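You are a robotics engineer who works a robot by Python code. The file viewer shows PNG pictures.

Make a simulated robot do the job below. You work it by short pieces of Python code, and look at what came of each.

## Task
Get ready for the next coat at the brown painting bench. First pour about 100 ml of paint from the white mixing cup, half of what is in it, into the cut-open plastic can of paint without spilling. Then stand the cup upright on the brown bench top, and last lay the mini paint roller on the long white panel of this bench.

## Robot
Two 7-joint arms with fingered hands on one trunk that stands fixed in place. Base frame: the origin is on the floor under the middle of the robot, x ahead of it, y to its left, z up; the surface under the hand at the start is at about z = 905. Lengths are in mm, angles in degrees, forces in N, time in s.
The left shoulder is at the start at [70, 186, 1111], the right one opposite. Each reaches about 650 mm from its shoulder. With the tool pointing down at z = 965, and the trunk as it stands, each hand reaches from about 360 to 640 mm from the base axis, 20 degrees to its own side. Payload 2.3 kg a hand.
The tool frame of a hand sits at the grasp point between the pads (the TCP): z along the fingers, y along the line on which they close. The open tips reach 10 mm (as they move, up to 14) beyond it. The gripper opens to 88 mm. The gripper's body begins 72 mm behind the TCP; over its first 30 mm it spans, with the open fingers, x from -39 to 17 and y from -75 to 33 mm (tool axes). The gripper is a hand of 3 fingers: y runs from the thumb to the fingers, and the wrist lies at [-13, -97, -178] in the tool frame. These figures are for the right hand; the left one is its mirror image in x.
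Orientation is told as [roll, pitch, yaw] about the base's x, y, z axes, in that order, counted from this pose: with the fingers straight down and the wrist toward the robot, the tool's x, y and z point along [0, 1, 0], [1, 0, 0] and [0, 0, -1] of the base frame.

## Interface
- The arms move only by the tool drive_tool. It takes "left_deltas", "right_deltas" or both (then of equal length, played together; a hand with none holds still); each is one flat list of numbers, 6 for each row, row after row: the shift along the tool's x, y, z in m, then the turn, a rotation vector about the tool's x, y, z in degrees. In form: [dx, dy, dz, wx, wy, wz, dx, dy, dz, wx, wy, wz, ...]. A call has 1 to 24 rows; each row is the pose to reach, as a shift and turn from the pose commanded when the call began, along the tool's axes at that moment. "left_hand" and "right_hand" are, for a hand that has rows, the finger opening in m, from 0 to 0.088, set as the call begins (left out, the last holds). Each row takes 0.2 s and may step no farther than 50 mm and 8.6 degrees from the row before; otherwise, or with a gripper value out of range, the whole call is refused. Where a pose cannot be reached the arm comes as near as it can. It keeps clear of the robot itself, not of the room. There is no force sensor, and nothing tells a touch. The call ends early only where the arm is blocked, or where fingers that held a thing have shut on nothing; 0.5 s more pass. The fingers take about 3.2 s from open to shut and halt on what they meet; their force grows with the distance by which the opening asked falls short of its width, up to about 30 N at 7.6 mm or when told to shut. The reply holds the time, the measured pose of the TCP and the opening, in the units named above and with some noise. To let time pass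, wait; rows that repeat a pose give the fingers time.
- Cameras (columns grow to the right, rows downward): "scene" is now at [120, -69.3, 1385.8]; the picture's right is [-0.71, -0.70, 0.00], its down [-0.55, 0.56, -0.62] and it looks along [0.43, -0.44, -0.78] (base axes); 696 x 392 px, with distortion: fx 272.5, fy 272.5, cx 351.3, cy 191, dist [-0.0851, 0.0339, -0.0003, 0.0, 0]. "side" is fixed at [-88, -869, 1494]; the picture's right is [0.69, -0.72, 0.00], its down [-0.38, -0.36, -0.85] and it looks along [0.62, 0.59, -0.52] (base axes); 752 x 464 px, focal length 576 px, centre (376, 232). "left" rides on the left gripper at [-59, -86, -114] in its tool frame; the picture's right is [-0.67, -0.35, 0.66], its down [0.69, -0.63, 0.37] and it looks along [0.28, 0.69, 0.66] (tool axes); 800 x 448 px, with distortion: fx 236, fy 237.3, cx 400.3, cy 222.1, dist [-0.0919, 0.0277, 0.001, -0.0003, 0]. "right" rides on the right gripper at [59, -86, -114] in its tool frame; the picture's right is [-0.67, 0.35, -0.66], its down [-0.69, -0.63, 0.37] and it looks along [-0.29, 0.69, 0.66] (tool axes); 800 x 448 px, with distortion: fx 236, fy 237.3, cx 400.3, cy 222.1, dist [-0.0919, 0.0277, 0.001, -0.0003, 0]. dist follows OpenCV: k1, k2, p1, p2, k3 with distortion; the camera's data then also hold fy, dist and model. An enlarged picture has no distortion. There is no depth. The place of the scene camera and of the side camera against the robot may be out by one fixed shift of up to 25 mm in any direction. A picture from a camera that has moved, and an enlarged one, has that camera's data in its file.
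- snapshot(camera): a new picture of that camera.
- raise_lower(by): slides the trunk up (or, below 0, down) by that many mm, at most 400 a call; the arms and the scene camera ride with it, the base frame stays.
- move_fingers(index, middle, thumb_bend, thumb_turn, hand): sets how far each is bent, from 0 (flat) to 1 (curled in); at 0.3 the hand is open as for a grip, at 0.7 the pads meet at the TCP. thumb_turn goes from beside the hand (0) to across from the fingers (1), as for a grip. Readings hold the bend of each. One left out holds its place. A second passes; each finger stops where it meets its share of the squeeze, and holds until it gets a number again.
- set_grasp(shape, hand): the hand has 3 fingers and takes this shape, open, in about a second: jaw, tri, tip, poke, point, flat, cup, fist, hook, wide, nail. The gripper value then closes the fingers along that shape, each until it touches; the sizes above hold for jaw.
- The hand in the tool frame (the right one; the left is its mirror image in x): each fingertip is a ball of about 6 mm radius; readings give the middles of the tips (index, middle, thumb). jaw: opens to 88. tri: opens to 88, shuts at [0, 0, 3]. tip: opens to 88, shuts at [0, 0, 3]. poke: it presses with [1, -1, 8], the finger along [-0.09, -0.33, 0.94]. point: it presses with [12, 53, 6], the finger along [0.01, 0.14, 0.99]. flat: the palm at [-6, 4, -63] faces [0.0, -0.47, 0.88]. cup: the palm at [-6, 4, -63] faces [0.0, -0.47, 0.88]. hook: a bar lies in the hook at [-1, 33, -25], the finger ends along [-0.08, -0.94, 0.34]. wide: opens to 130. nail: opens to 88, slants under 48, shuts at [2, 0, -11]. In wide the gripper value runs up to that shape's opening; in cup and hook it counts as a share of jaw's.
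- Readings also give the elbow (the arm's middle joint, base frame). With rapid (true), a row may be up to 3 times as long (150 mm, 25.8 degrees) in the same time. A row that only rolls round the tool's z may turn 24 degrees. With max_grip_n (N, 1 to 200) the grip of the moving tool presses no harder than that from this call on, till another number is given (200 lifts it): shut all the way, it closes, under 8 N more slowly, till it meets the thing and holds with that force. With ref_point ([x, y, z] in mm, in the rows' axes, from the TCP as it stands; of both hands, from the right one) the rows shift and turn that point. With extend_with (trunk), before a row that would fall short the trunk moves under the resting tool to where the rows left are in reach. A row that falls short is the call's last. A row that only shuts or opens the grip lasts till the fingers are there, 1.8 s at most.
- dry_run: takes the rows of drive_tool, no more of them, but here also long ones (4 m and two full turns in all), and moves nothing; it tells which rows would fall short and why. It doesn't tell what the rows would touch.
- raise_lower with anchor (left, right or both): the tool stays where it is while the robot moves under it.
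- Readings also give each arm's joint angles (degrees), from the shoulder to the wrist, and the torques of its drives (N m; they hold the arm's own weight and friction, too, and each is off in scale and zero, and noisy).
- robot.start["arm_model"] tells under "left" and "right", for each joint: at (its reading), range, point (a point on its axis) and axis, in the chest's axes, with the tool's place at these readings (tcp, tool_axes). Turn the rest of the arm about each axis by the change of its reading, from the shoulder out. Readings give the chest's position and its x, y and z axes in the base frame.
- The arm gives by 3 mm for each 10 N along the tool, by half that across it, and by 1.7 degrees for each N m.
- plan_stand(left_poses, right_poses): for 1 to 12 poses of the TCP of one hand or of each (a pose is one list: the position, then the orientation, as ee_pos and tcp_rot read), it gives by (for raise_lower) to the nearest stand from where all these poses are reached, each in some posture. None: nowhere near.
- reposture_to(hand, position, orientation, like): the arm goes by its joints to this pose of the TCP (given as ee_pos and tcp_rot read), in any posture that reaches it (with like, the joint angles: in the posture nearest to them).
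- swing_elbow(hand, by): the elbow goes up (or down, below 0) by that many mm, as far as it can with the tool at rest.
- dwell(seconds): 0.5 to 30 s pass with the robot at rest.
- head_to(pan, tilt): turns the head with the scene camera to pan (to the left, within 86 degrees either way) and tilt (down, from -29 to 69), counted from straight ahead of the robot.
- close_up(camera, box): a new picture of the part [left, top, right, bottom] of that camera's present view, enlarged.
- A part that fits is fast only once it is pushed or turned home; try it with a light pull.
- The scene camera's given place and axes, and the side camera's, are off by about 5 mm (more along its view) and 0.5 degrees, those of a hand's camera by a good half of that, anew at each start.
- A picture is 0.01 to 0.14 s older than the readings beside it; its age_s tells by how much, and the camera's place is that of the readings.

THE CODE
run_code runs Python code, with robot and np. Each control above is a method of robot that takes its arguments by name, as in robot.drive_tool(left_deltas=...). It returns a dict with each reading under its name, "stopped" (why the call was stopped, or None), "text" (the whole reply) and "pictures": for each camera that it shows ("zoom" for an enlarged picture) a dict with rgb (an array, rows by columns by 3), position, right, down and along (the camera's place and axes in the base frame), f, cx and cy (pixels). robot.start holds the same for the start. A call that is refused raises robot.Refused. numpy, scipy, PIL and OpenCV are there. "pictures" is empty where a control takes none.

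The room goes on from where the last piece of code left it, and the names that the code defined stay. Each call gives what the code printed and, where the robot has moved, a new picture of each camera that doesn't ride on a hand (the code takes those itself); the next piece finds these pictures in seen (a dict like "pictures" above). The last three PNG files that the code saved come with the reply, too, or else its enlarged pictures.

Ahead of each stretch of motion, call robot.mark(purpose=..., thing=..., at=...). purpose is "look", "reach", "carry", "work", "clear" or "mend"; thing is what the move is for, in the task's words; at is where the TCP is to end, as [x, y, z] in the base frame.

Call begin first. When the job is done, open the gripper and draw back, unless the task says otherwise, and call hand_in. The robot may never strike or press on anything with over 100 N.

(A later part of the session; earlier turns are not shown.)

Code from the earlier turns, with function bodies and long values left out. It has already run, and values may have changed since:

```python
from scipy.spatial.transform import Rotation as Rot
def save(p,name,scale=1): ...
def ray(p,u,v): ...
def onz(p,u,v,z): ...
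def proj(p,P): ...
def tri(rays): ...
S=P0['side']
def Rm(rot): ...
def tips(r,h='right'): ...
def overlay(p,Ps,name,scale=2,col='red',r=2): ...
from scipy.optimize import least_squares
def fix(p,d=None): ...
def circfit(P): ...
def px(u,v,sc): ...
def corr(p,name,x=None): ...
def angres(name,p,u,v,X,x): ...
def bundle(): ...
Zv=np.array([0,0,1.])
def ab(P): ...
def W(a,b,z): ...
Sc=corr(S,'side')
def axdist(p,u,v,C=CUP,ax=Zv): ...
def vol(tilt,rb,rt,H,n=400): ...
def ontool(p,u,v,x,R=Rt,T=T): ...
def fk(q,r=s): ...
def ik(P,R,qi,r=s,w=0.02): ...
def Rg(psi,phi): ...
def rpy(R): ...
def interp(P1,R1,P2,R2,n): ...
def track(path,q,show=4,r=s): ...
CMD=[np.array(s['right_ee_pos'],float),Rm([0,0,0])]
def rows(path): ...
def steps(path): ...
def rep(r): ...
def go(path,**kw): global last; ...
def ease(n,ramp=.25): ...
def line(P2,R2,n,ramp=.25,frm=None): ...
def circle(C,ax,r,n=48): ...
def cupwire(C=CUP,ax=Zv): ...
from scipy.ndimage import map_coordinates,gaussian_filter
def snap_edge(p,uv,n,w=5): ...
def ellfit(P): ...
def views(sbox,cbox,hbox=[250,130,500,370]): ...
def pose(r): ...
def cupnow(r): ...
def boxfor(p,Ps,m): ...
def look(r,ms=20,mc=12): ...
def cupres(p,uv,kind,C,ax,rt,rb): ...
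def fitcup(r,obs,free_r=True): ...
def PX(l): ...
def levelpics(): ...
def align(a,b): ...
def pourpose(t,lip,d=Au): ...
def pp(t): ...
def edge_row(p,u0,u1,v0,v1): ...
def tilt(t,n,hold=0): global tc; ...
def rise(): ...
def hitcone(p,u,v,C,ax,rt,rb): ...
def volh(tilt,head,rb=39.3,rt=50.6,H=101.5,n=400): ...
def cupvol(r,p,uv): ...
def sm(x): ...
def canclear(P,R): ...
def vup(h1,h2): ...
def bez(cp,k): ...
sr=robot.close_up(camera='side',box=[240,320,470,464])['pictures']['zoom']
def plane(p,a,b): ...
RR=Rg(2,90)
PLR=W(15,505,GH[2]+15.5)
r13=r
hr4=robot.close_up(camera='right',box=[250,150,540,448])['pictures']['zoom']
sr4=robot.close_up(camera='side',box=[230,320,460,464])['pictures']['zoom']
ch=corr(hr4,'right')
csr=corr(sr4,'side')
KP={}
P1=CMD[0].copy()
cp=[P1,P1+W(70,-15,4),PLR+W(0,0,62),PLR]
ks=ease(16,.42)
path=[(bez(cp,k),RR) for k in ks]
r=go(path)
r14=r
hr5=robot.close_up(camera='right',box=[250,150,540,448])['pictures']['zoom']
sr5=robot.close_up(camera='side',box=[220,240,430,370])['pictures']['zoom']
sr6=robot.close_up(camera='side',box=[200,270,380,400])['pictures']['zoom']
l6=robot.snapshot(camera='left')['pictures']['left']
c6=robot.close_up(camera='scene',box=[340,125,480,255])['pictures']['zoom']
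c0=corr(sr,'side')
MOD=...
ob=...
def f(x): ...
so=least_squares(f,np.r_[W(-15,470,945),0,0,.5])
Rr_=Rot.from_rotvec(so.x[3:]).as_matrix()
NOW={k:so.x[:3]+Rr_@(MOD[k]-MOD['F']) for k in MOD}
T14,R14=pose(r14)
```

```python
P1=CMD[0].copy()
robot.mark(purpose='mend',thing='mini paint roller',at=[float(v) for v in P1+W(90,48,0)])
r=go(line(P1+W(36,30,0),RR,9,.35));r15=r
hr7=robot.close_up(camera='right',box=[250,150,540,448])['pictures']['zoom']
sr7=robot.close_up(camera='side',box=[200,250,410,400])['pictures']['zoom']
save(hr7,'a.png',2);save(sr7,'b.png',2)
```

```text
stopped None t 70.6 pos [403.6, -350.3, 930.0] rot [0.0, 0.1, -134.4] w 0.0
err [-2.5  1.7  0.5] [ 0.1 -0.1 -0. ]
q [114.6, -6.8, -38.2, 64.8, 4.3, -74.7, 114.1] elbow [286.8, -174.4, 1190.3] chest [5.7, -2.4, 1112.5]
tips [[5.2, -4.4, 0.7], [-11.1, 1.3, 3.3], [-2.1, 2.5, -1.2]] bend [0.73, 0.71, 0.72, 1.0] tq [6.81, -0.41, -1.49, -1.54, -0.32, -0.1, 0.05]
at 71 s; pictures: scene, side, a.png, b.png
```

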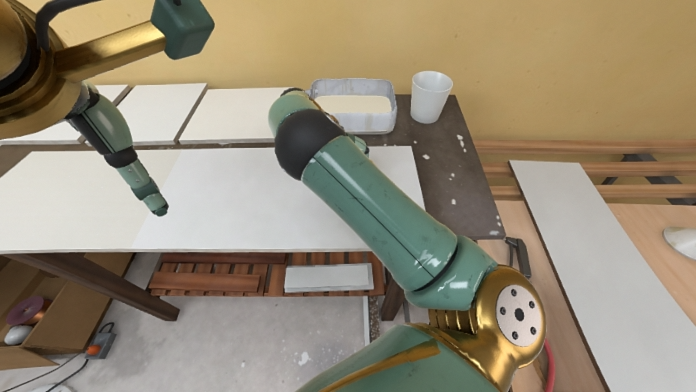

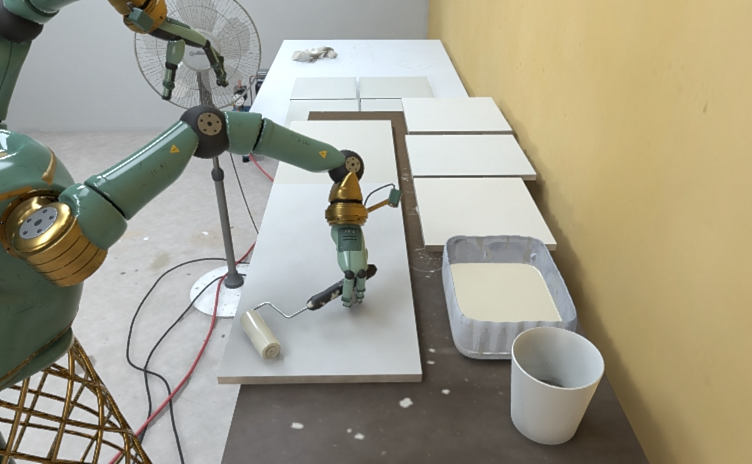

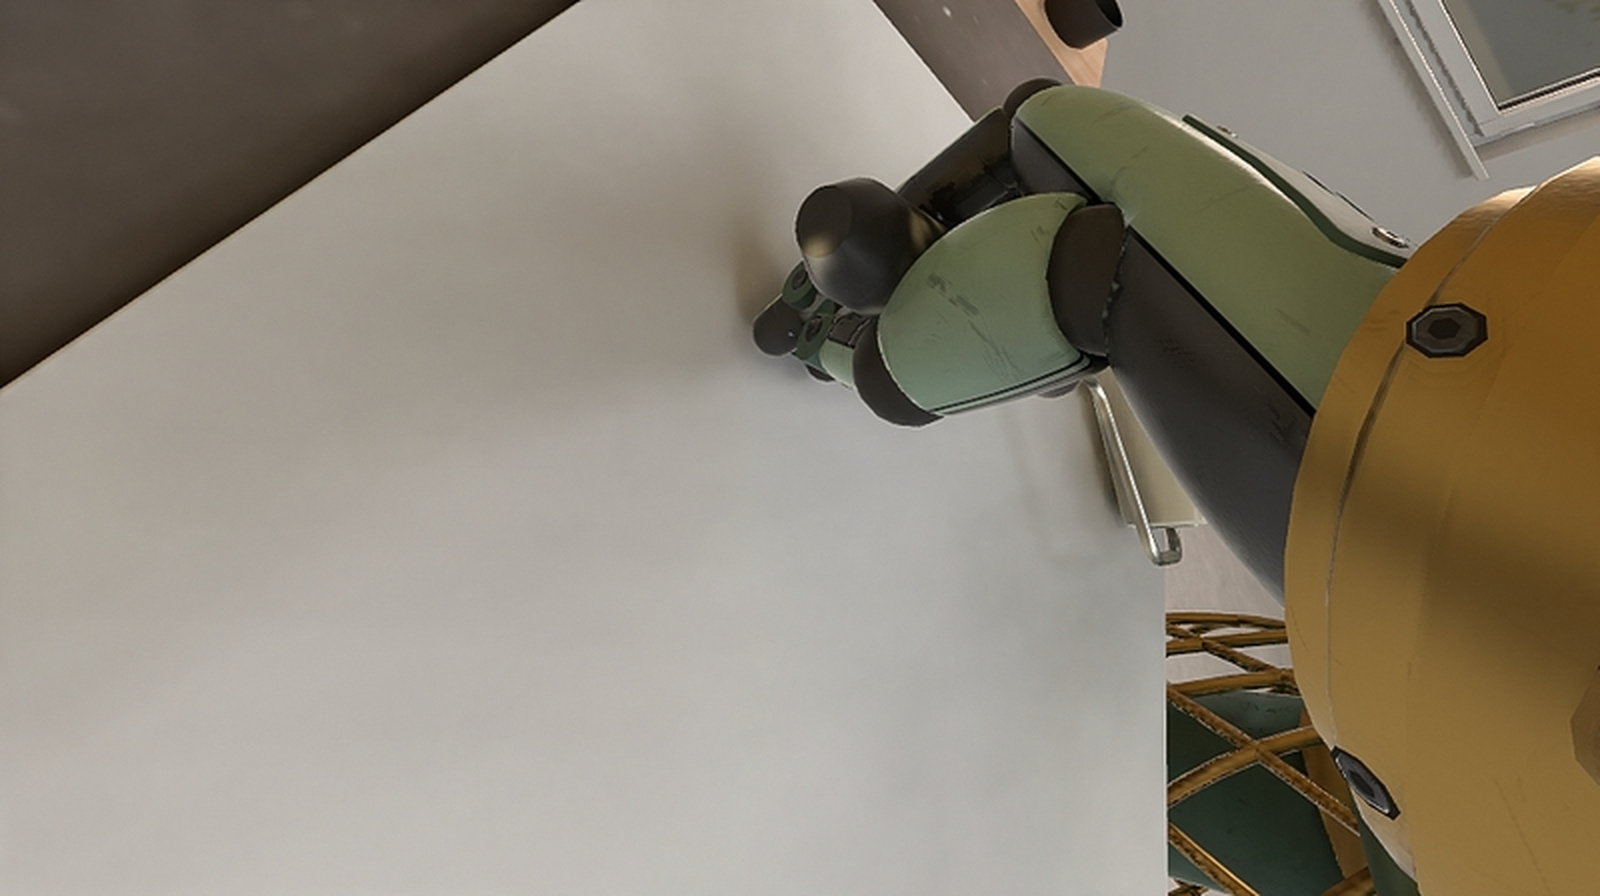

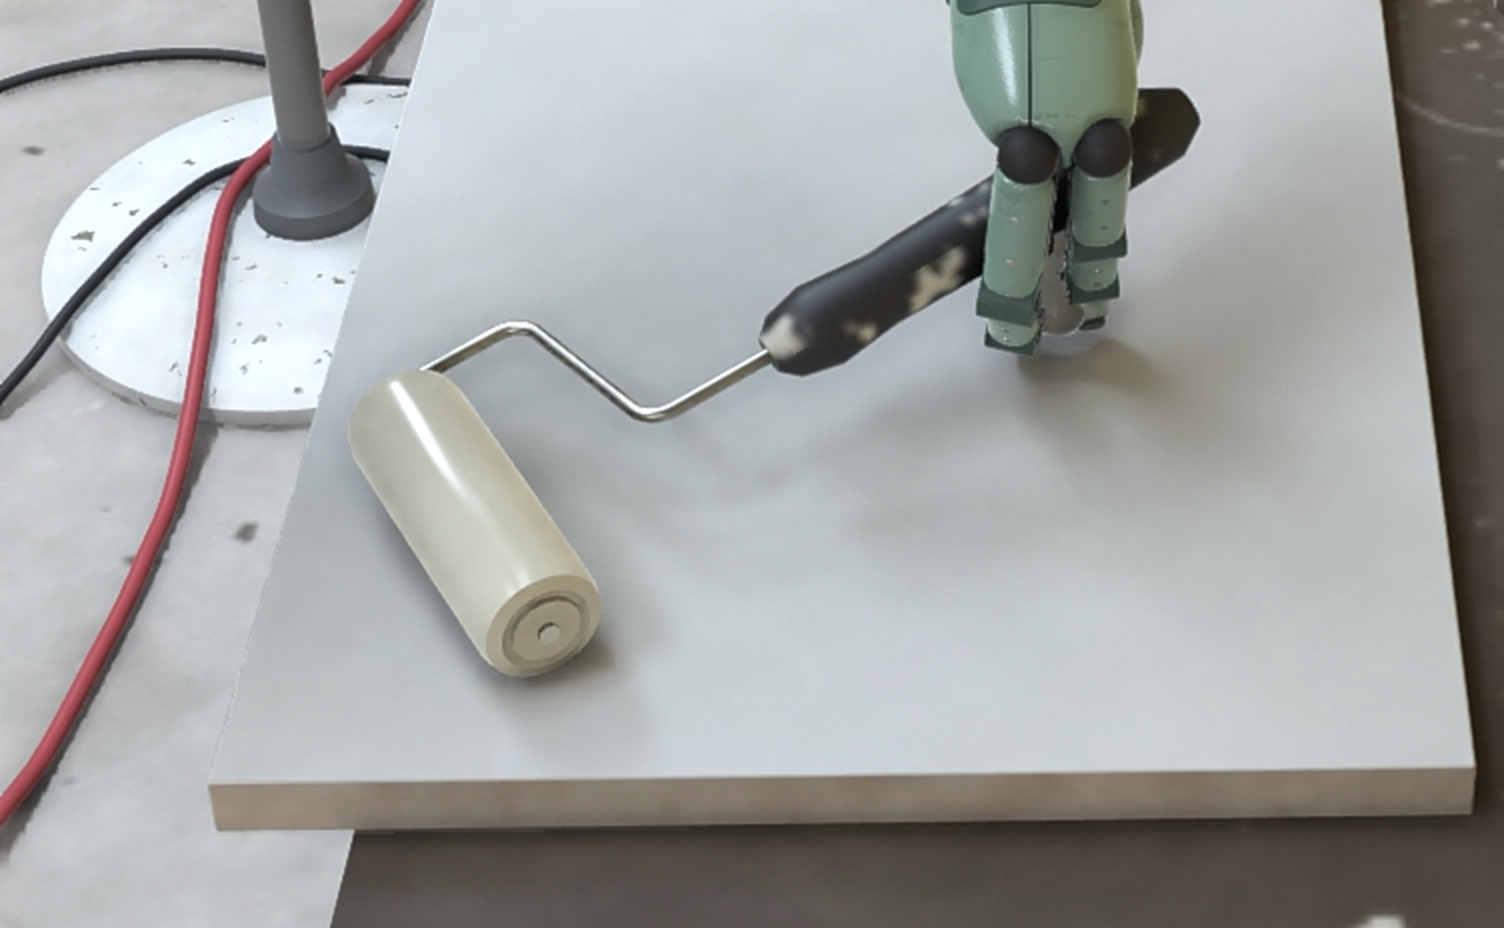

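```python
P2=CMD[0]+W(22,21,-1)
path=line(P2,RR,7,.35)
d=robot.dry_run(right_deltas=rows(path+[(P2+W(0,-10,60),RR),(P2+W(-70,-60,170),RR)]));print(d['text'])
assert 'every row is in reach' in d['text']
robot.mark(purpose='mend',thing='mini paint roller',at=[float(v) for v in P2])
r=go(path)
sr8=robot.close_up(camera='side',box=[210,240,430,390])['pictures']['zoom']
robot.mark(purpose='clear',thing='mini paint roller',at=[float(v) for v in P2])
r=go([tuple(CMD)]*2,right_hand=0.072);r16=r
hr9=robot.close_up(camera='right',box=[250,150,540,448])['pictures']['zoom']
sr9=robot.close_up(camera='side',box=[210,240,430,390])['pictures']['zoom']
save(sr8,'a.png',1.5);save(hr9,'b.png',1.5);save(sr9,'c.png',2)
```

```text
every row is in reach
right fingertips at the last pose, as now bent (base frame): [[349.0, -356.0, 1098.0], [333.0, -349.0, 1096.0], [339.0, -355.0, 1100.0]]
stopped None t 72.8 pos [435.4, -351.0, 929.6] rot [0.0, 0.1, -134.4] w 0.0
err [-1.1  1.1  1.1] [ 0.1 -0.1 -0. ]
q [106.0, -0.9, -38.3, 42.2, 4.3, -86.9, 115.9] elbow [296.2, -195.7, 1158.5] chest [5.8, -2.4, 1112.5]
tips [[5.2, -4.4, 0.7], [-11.0, 0.9, 2.1], [-2.1, 2.5, -1.2]] bend [0.73, 0.71, 0.73, 1.0] tq [6.54, -1.07, -0.92, -1.37, -0.14, -0.1, 0.01]
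stopped None t 75.0 pos [435.0, -349.4, 930.2] rot [0.1, 0.0, -134.5] w 70.9
err [-1.5  2.7  1.7] [-0.1 -0.1 -0.1]
q [106.0, -1.0, -38.3, 42.1, 4.3, -87.0, 115.9] elbow [296.2, -195.7, 1158.5] chest [5.2, -1.9, 1112.5]
tips [[4.9, 35.9, 4.0], [-9.2, 41.8, 2.6], [0.0, -34.5, 4.5]] bend [0.42, 0.37, 0.39, 0.99] tq [6.11, -0.15, -0.78, -1.84, -0.05, -0.06, 0.01]
at 75 s; pictures: scene, side, a.png, b.png, c.png
```

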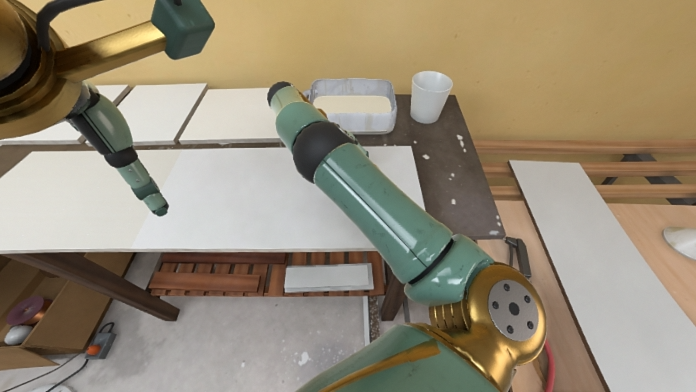

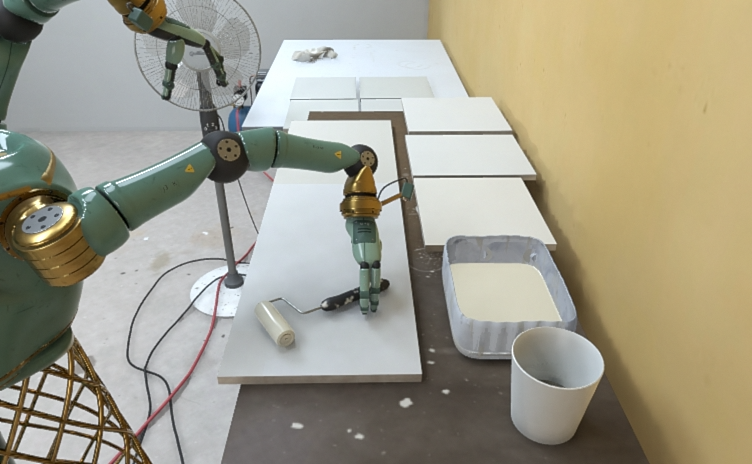

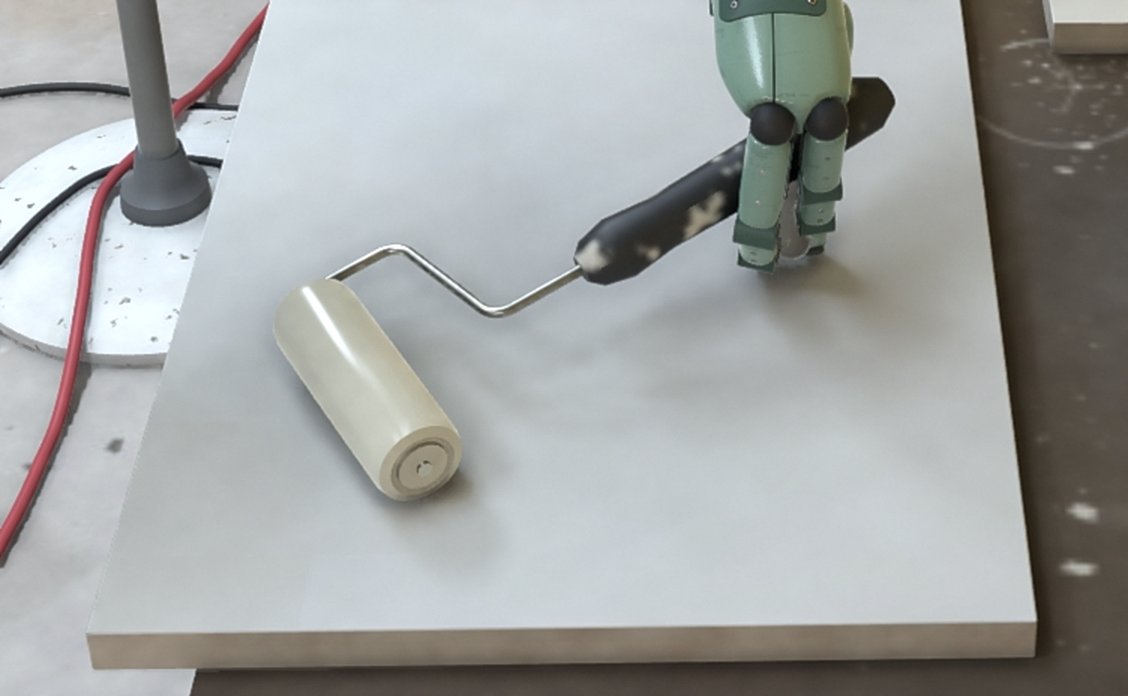

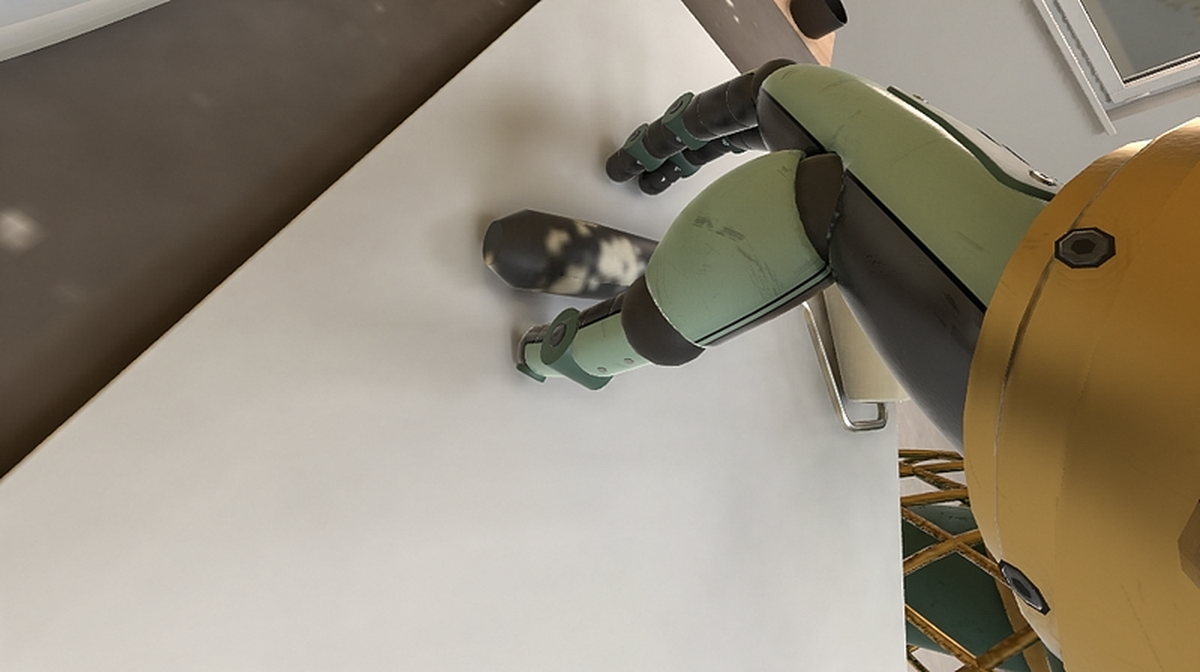

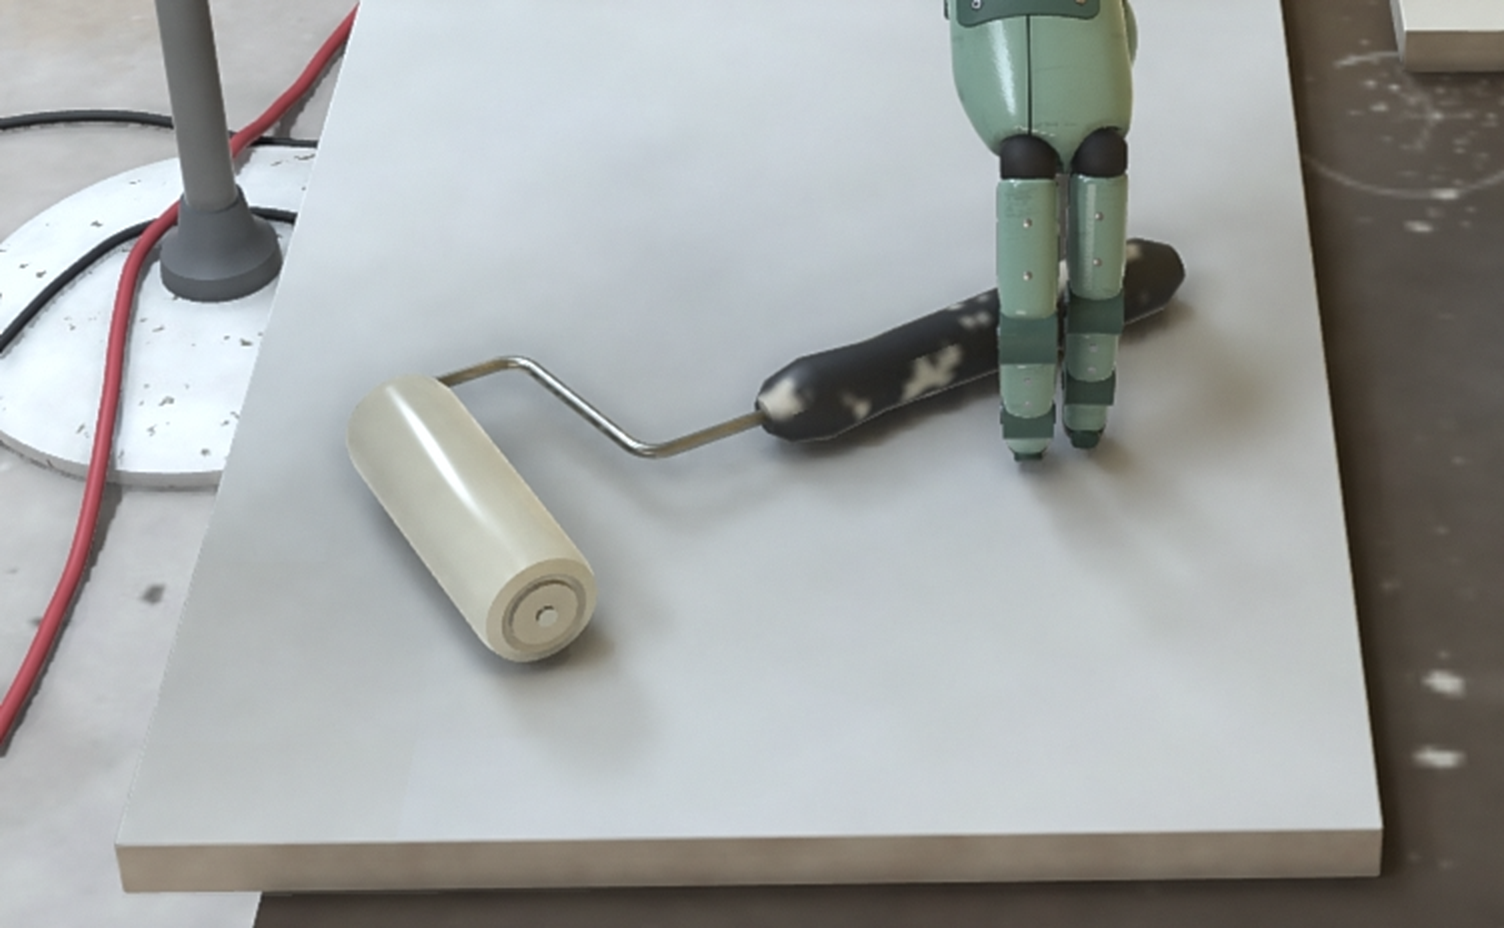

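```python
P1=CMD[0].copy();PE=P1+W(-95,-55,175)
robot.mark(purpose='clear',thing='mini paint roller',at=[float(v) for v in PE])
cp=[P1,P1+Zv*80,P1+W(-30,-20,135),PE]
r=go([(bez(cp,k),RR) for k in ease(11,.35)],right_hand=0.088)
f1=robot.close_up(camera='side',box=[200,230,640,464])['pictures']['zoom']
f2=robot.snapshot(camera='side')['pictures']['side']
f3=robot.close_up(camera='scene',box=[290,55,520,255])['pictures']['zoom']
save(f1,'a.png',2);save(f3,'c.png',2)
a=S['rgb'].astype(float);b=f2['rgb'].astype(float);g=a[130:170,420:520].mean((0,1))/b[130:170,420:520].mean((0,1))
df=gaussian_filter(b*g-a,(1,1,0));save(np.clip(128+df*6,0,255).astype('uint8'),'b.png',2)
v,p=rise()
```

```text
stopped None t 78.2 pos [327.2, -377.3, 1103.3] rot [0.0, 0.1, -134.5] w 80.7
err [-2.6  0.5 -0.2] [ 0.1 -0.1 -0.1]
q [144.7, -9.7, -46.9, 77.4, -5.6, -86.1, 95.9] elbow [214.3, -165.3, 1287.0] chest [4.7, -1.8, 1109.3]
tips [[4.7, 49.2, 2.2], [-9.2, 49.6, 4.1], [-0.4, -51.1, 1.2]] bend [0.32, 0.3, 0.34, 0.97] tq [4.22, -0.87, -1.32, -2.38, -0.34, -0.04, 0.05]
(None, 45, np.float64(101.9), np.float64(101.3))
at 81 s; pictures: scene, side, a.png, c.png, b.png
```

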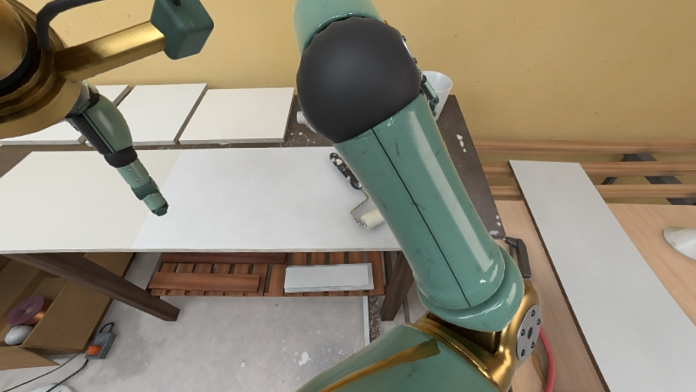

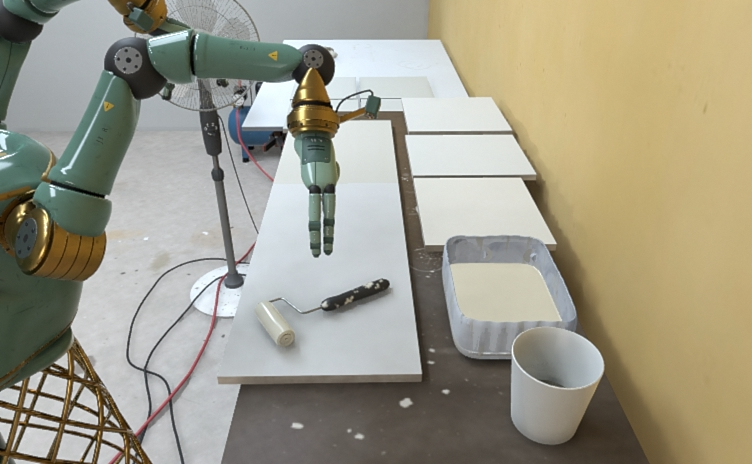

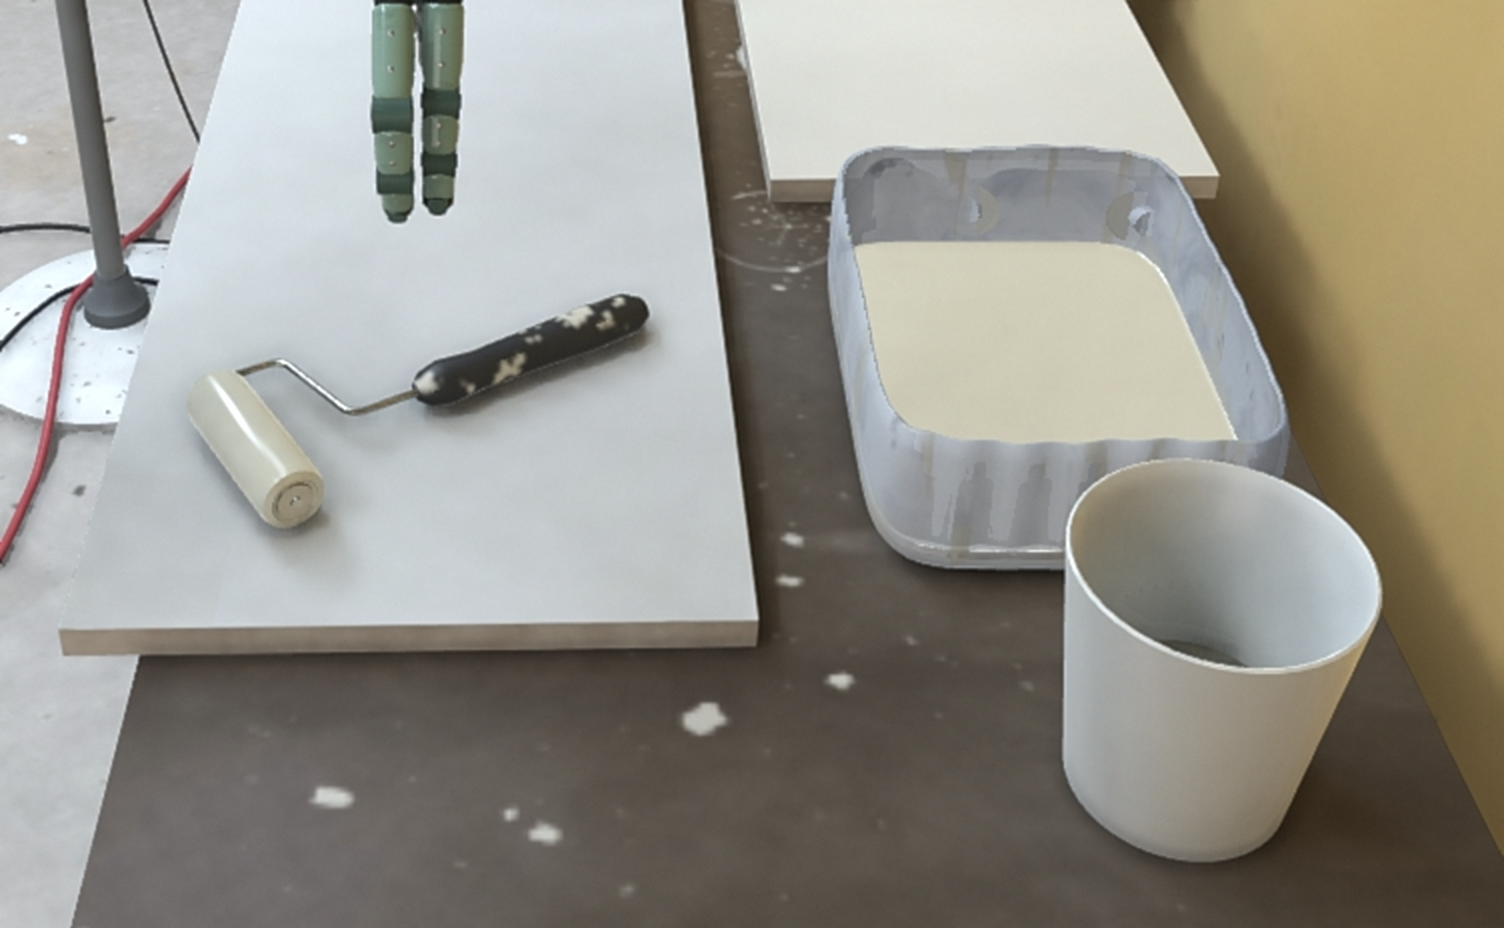

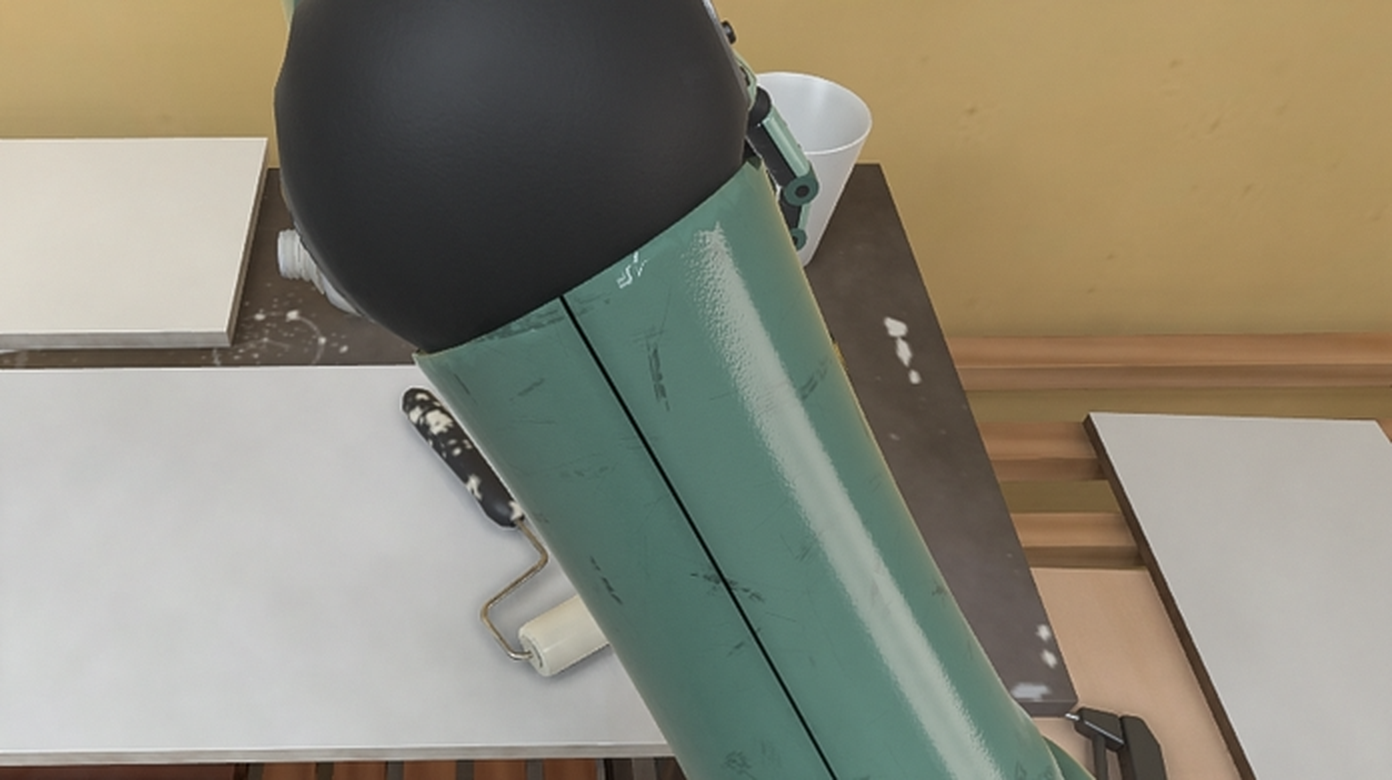

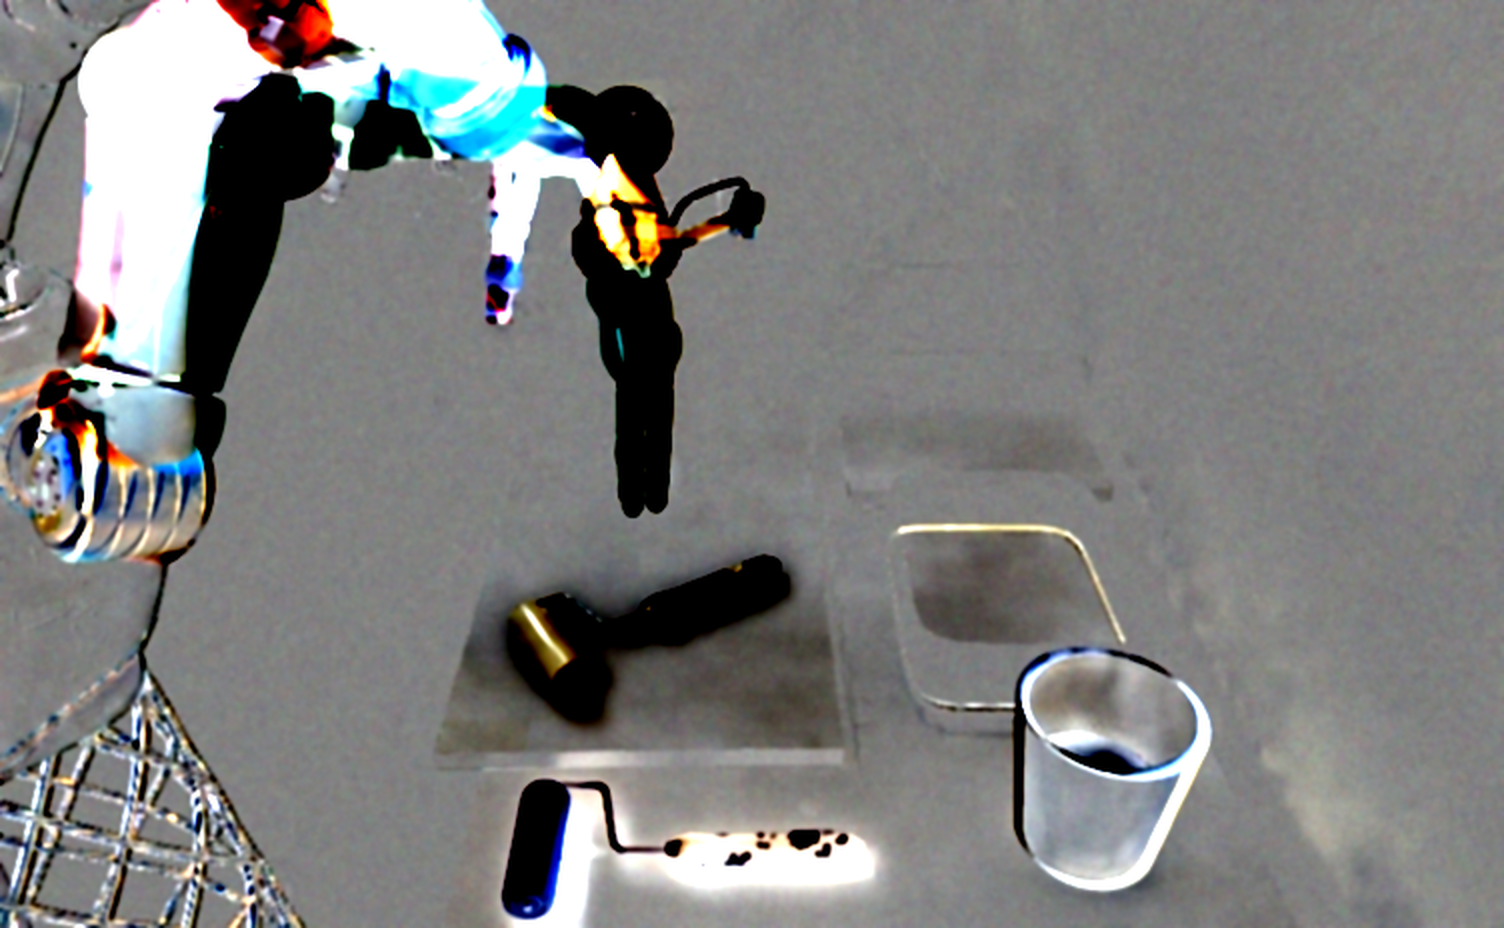

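Request:
hand_in()

```text
Handed in.
```

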